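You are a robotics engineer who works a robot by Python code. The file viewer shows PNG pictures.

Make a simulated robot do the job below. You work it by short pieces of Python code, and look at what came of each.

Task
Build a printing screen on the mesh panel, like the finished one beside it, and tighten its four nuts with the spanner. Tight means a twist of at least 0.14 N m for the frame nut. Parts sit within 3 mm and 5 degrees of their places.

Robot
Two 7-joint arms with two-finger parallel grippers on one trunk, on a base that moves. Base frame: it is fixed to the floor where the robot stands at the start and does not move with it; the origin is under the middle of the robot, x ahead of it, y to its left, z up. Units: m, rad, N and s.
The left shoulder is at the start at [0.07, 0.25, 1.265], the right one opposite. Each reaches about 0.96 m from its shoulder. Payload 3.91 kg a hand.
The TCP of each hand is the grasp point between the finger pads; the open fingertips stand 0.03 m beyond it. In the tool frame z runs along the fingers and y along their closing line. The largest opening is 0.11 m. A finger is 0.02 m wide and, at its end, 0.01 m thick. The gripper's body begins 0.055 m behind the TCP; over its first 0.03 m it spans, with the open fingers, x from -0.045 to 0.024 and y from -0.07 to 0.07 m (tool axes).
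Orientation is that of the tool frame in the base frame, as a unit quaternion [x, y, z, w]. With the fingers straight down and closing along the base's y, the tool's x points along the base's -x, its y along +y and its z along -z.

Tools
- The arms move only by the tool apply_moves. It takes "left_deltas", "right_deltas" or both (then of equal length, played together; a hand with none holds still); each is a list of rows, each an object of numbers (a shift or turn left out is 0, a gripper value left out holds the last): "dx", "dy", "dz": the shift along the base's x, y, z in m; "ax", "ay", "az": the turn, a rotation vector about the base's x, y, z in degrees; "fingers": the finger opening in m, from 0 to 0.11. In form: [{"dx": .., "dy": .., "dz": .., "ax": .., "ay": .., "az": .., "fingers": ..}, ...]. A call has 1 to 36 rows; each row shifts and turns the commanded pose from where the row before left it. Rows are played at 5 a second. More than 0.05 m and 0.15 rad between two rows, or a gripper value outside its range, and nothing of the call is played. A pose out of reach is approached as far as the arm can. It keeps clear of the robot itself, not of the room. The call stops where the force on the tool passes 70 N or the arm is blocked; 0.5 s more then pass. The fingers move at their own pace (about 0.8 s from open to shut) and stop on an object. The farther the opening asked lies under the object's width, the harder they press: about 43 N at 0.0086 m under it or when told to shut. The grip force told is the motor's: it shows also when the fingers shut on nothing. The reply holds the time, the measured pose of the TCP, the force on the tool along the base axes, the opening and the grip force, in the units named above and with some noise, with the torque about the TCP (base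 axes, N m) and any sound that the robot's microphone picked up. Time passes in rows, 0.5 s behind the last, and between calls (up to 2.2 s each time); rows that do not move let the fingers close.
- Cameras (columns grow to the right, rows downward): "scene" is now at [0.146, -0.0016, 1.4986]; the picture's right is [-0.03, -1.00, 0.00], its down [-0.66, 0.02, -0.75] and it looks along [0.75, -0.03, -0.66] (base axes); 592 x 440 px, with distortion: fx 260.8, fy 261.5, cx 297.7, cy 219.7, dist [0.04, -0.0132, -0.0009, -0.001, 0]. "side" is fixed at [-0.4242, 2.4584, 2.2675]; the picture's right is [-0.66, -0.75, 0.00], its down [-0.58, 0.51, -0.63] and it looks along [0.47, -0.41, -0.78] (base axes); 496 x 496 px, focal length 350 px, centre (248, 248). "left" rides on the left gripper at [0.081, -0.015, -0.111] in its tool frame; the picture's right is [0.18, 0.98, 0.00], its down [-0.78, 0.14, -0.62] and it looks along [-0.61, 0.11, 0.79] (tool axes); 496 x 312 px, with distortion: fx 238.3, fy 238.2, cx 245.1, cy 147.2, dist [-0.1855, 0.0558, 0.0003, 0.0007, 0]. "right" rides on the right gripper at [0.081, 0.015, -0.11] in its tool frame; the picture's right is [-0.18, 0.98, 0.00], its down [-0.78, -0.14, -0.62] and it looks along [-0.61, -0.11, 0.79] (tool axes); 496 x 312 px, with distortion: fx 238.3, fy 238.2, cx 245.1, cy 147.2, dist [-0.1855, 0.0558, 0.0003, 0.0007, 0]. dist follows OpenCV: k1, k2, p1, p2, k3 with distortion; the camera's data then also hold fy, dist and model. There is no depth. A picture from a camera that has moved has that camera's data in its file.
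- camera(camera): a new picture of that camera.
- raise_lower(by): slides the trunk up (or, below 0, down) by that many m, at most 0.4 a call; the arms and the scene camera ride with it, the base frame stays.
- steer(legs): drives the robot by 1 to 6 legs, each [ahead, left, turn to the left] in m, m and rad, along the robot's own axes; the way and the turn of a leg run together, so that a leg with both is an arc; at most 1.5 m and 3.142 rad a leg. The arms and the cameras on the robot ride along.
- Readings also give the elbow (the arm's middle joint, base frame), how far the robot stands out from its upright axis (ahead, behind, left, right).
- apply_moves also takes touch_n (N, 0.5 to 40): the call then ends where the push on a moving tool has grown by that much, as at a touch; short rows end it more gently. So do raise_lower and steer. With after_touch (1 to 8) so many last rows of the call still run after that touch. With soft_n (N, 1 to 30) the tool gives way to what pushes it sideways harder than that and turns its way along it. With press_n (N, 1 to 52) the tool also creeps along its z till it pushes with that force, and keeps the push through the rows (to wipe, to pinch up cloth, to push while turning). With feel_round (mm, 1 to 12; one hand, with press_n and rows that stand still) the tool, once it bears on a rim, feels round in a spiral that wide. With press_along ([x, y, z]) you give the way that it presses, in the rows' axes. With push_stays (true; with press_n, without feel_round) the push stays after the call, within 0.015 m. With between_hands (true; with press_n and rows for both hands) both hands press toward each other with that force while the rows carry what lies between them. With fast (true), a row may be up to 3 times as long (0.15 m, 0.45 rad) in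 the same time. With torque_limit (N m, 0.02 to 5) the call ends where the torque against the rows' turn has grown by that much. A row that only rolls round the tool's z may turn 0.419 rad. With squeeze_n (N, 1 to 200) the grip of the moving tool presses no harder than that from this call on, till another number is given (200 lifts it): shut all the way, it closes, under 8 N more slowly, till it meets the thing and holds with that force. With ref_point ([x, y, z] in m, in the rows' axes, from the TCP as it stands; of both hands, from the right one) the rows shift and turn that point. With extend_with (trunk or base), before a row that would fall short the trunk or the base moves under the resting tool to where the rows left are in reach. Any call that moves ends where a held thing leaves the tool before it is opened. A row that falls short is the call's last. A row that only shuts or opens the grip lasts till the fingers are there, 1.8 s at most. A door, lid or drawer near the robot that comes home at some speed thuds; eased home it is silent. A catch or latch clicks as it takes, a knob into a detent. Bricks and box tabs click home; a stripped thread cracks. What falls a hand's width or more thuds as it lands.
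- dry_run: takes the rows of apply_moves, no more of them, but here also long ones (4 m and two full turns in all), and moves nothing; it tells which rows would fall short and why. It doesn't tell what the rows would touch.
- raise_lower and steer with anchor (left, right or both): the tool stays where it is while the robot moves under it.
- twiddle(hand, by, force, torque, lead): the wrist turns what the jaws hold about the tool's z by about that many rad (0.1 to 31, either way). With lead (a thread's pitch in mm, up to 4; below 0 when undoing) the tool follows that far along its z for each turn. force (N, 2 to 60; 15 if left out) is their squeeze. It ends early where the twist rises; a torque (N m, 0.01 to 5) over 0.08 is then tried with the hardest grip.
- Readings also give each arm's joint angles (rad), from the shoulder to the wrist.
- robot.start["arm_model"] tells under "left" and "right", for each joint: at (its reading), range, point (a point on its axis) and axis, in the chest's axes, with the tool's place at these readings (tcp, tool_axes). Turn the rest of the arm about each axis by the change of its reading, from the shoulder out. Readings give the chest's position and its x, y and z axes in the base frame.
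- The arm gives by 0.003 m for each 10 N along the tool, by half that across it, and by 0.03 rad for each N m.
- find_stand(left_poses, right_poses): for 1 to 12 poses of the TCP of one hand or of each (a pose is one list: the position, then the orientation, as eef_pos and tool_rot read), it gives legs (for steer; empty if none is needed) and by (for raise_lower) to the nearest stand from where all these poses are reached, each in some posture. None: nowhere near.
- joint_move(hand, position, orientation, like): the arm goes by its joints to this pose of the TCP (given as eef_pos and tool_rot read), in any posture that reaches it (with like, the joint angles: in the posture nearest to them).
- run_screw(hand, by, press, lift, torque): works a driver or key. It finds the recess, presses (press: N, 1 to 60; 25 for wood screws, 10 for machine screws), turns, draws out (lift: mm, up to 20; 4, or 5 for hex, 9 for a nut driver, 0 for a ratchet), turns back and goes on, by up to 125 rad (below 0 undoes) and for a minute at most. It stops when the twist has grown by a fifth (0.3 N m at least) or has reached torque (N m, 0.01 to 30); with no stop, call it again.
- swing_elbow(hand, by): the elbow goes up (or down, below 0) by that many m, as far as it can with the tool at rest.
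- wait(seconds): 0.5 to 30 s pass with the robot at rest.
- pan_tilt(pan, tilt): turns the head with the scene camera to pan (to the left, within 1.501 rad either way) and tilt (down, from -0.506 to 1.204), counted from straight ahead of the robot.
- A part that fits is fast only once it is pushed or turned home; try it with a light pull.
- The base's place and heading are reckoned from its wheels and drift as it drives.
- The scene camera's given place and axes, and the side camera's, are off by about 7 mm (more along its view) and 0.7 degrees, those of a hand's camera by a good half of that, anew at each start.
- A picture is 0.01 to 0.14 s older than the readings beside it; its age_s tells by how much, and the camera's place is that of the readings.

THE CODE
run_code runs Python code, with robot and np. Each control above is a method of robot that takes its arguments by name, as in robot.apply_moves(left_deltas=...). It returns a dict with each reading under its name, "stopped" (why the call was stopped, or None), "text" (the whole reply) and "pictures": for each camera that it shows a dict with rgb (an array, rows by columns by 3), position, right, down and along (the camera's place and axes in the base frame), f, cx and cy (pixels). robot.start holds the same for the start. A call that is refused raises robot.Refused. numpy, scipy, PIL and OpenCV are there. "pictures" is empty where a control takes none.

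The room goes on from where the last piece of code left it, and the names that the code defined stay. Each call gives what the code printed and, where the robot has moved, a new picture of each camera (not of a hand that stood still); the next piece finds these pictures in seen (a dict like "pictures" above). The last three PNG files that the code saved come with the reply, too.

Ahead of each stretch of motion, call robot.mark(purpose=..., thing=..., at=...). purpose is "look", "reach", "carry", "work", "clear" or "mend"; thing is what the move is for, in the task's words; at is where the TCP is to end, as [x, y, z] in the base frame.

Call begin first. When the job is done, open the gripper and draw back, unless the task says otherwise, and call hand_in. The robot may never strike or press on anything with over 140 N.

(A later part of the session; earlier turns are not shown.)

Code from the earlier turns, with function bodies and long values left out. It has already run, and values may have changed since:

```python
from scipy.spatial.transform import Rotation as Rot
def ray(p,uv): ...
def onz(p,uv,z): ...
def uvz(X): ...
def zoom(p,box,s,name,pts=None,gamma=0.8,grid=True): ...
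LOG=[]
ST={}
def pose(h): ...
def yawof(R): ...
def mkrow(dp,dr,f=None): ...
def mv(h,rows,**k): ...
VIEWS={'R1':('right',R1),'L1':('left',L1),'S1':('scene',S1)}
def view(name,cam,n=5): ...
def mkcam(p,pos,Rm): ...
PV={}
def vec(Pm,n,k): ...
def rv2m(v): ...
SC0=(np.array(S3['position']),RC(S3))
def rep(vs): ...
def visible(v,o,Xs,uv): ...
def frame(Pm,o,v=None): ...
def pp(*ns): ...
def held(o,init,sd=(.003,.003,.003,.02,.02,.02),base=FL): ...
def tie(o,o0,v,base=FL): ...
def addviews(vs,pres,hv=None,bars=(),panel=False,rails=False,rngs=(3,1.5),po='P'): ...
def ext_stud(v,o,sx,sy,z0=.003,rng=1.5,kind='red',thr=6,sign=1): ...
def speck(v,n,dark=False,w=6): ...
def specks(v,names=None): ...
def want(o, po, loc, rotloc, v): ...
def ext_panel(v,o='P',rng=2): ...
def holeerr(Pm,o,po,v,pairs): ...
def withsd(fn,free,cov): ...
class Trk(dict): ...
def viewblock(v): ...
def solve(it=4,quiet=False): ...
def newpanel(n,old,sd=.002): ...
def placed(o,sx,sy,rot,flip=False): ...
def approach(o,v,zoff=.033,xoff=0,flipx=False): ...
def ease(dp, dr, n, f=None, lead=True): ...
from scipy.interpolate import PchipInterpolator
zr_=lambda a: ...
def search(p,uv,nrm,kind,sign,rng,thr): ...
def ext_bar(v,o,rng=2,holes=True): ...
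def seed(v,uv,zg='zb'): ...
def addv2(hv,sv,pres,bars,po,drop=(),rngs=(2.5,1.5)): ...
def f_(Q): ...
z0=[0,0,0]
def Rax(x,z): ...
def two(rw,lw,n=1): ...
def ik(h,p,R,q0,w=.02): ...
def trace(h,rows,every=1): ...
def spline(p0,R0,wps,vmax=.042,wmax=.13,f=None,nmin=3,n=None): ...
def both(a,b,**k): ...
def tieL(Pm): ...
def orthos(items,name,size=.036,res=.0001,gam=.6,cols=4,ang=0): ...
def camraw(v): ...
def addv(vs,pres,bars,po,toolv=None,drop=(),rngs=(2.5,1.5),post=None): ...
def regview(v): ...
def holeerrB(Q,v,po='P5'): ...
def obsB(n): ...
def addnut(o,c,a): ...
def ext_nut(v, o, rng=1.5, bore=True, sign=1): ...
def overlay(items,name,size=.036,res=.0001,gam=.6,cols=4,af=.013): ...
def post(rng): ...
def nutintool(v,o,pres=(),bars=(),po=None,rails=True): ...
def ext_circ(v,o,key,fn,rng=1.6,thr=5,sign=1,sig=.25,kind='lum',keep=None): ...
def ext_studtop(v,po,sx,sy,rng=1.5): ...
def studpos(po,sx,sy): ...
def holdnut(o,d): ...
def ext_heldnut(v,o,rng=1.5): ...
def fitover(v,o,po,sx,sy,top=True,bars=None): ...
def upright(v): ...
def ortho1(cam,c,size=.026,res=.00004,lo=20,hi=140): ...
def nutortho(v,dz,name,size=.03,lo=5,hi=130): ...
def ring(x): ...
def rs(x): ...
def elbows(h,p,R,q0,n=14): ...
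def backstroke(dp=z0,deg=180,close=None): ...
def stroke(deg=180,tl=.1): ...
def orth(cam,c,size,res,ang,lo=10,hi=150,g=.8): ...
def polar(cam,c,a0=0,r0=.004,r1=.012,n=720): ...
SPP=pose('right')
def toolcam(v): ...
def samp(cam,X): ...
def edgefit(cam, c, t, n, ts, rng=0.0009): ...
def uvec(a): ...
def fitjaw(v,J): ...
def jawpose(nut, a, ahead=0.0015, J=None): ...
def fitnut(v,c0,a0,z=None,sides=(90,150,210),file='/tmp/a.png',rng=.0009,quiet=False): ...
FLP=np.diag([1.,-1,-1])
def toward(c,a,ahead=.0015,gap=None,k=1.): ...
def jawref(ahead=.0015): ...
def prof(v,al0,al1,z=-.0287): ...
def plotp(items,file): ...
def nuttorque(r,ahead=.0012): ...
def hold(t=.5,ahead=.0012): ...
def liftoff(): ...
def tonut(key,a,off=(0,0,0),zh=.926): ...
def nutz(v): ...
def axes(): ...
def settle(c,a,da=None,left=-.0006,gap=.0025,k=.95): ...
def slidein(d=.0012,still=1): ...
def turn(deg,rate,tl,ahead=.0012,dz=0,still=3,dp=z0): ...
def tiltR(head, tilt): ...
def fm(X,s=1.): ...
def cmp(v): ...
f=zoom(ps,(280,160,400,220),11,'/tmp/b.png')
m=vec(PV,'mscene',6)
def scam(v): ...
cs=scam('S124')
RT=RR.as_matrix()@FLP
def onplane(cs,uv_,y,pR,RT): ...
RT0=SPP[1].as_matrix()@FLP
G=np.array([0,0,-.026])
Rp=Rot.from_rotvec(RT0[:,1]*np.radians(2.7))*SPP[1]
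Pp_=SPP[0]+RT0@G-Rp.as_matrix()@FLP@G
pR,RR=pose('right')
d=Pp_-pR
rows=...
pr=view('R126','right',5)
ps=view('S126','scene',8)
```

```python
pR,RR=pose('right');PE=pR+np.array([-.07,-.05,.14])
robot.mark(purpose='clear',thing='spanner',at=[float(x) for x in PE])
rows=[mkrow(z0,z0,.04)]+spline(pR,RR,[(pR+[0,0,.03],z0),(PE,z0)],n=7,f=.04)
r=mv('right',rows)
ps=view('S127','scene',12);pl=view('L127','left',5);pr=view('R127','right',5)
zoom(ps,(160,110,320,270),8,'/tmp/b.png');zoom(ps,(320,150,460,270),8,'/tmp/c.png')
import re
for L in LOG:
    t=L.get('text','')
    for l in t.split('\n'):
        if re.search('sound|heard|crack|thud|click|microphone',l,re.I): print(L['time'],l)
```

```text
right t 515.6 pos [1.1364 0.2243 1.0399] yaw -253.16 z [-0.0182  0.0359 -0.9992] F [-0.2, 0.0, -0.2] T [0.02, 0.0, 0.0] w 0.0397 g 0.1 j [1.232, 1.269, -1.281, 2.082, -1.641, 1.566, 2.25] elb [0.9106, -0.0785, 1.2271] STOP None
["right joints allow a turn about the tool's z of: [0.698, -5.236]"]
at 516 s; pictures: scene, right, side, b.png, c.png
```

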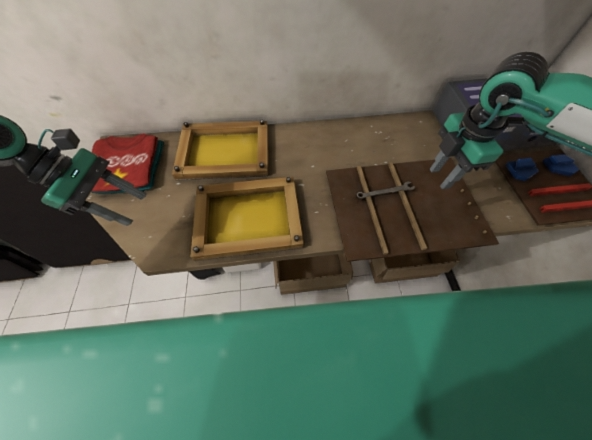

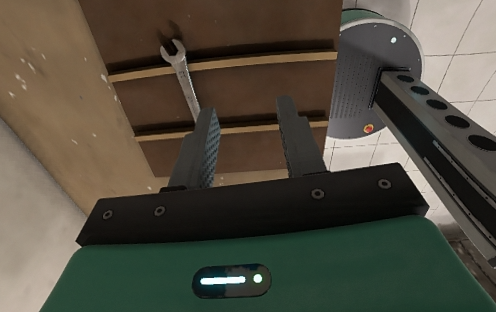

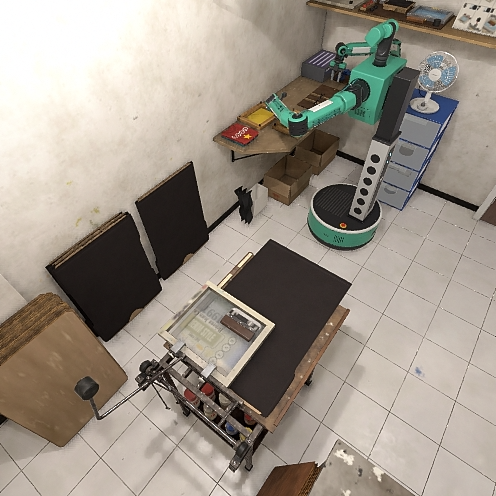

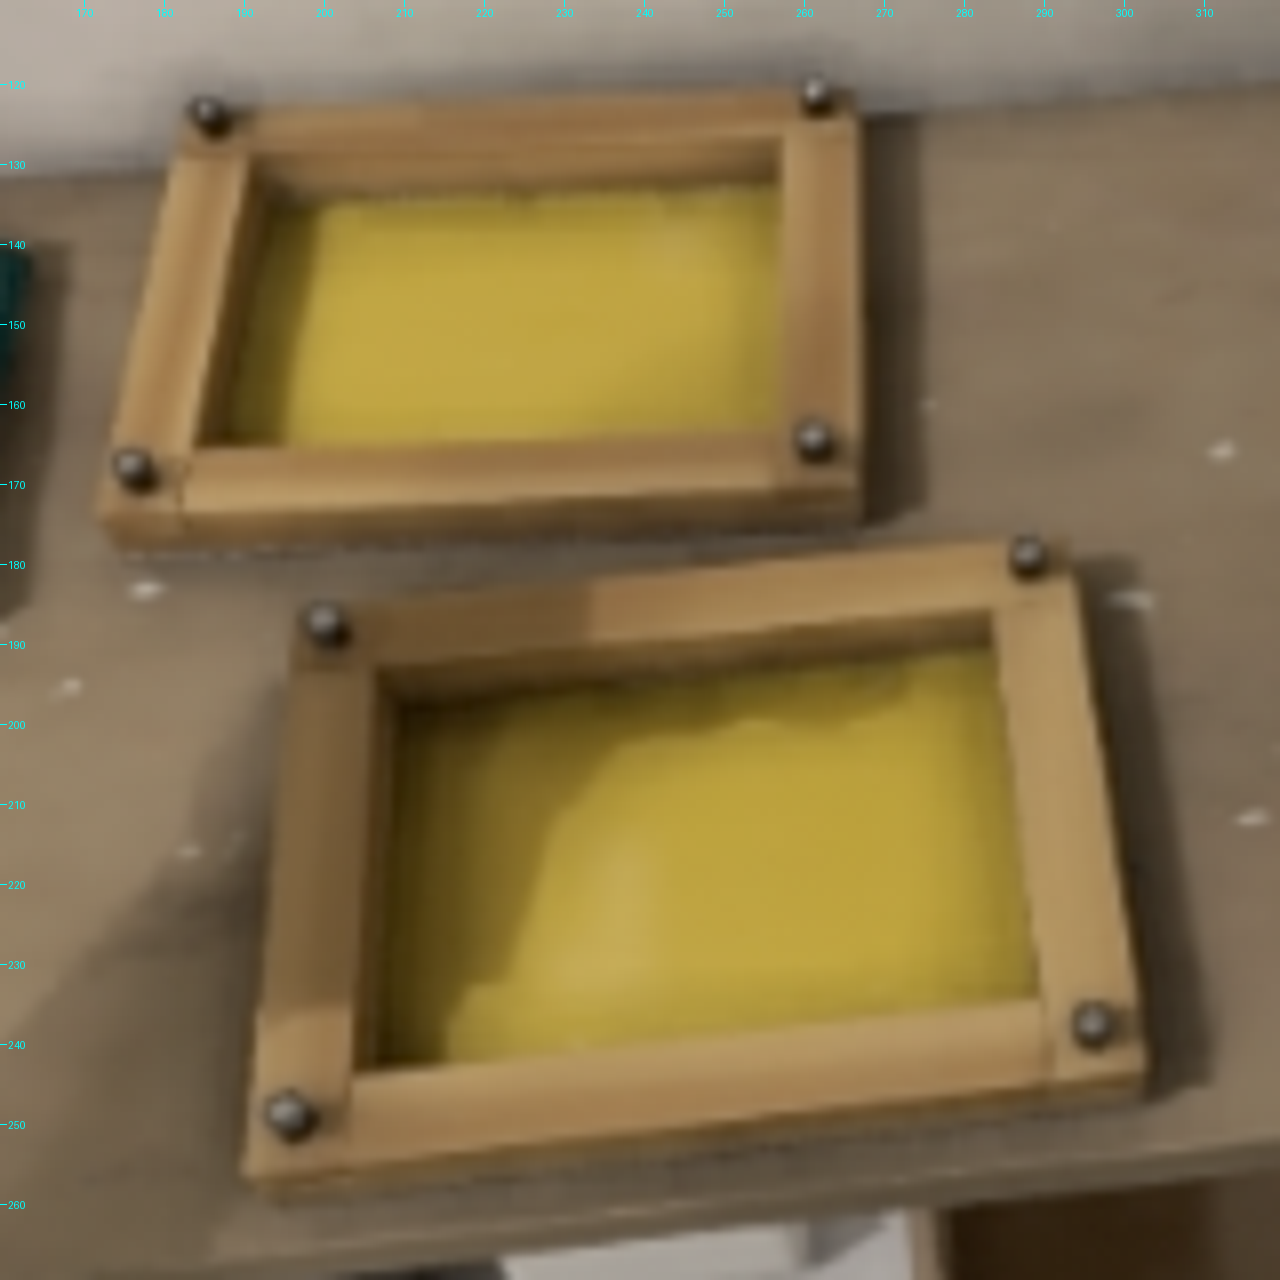

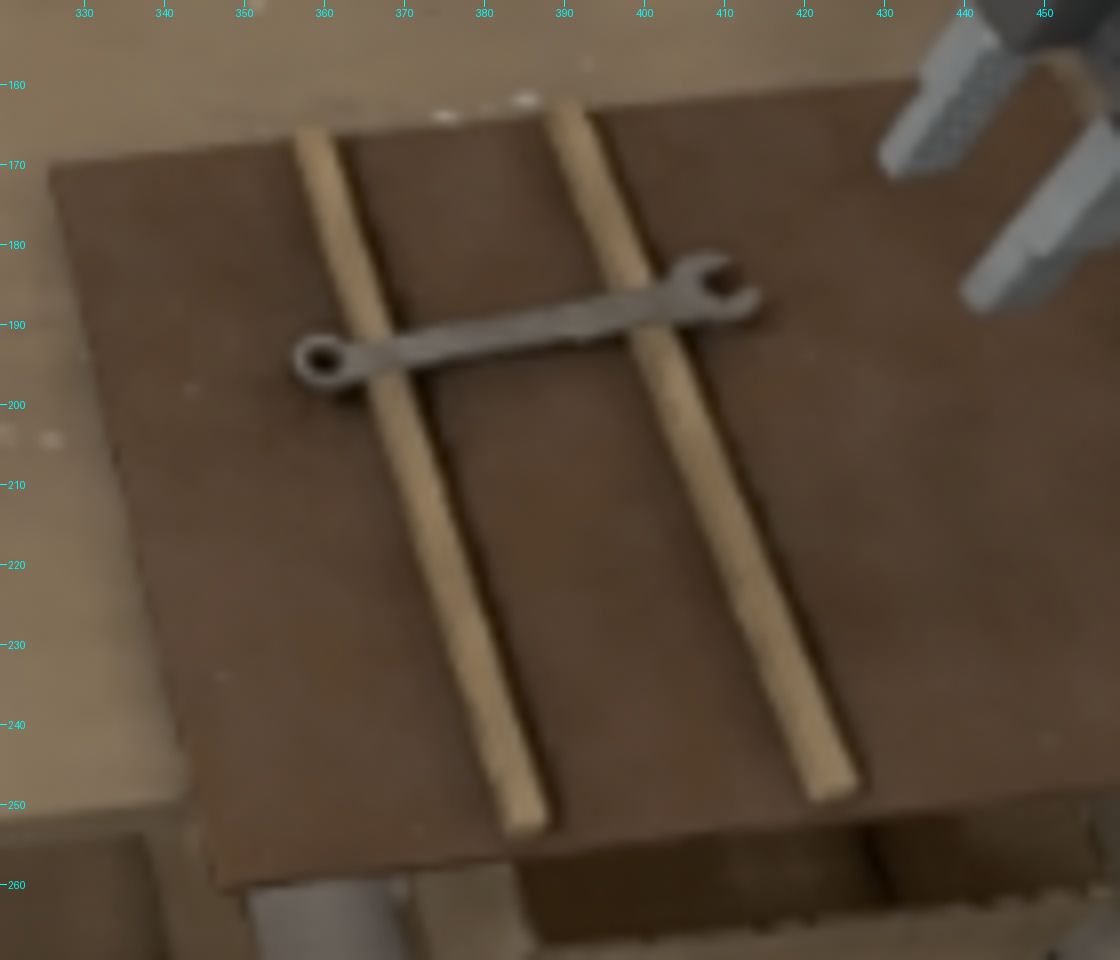

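```python
cs=scam('S127');f=zoom(VIEWS['S127'][1],(160,110,320,270),8,'/tmp/t.png')
P_={k:uvz(onz(cs,np.array(f(*q)),.888))[:2] for k,q in dict(NL=(289,1110),NR=(1093,1021),FL=(324,621),FR=(1026,552),mNL=(131,465),mNR=(813,437),mFL=(207,111),mFR=(816,90)).items()}
O_=dict(NL=(1.100,.589),NR=(1.103,.340),FL=(1.290,.5915),FR=(1.2925,.342),mNL=(1.343,.657),mFL=(1.5325,.662),mFR=(1.5385,.414),mNR=(1.349,.4085))
for k in P_: print(k,P_[k].round(4),((P_[k]-O_[k])*1e3).round(1))
for pre in('','m'):
    a_=np.array([P_[pre+k] for k in('NL','NR','FL','FR')]);b_=np.array([O_[pre+k] for k in('NL','NR','FL','FR')]);d=a_.mean(0)-b_.mean(0);a_=a_-a_.mean(0);b_=b_-b_.mean(0)
    print(pre,np.linalg.norm(d).round(4),np.degrees(np.arctan2((b_[:,0]*a_[:,1]-b_[:,1]*a_[:,0]).sum(),(a_*b_).sum())).round(1))
```

```text
NL [1.0996 0.587 ] [-0.4 -2. ]
NR [1.1028 0.3391] [-0.2 -0.9]
FL [1.2874 0.5907] [-2.6 -0.8]
FR [1.2923 0.3432] [-0.2  1.2]
mNL [1.3665 0.6653] [23.5  8.3]
mNR [1.3549 0.4172] [5.9 8.7]
mFL [1.5557 0.6565] [23.2 -5.5]
mFR [1.5445 0.4081] [ 6.  -5.9]
 0.0011 0.4
m 0.0147 -4.1
at 516 s; pictures: t.png
```

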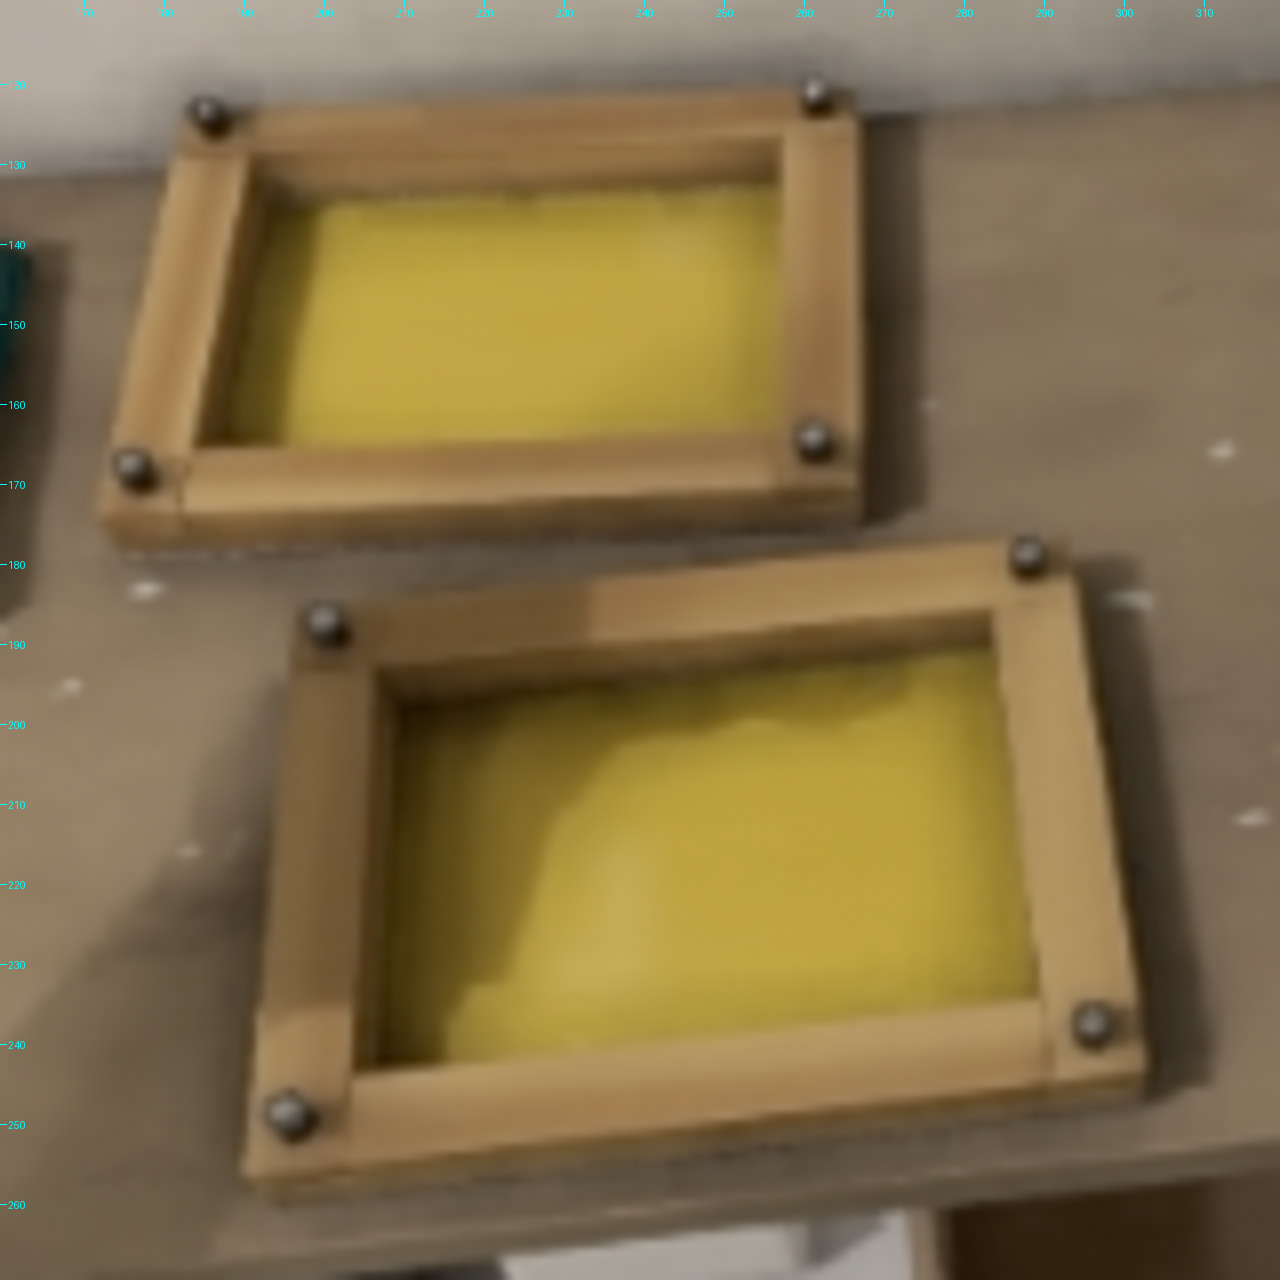

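Request:
hand_in()

```text
Handed in.
```

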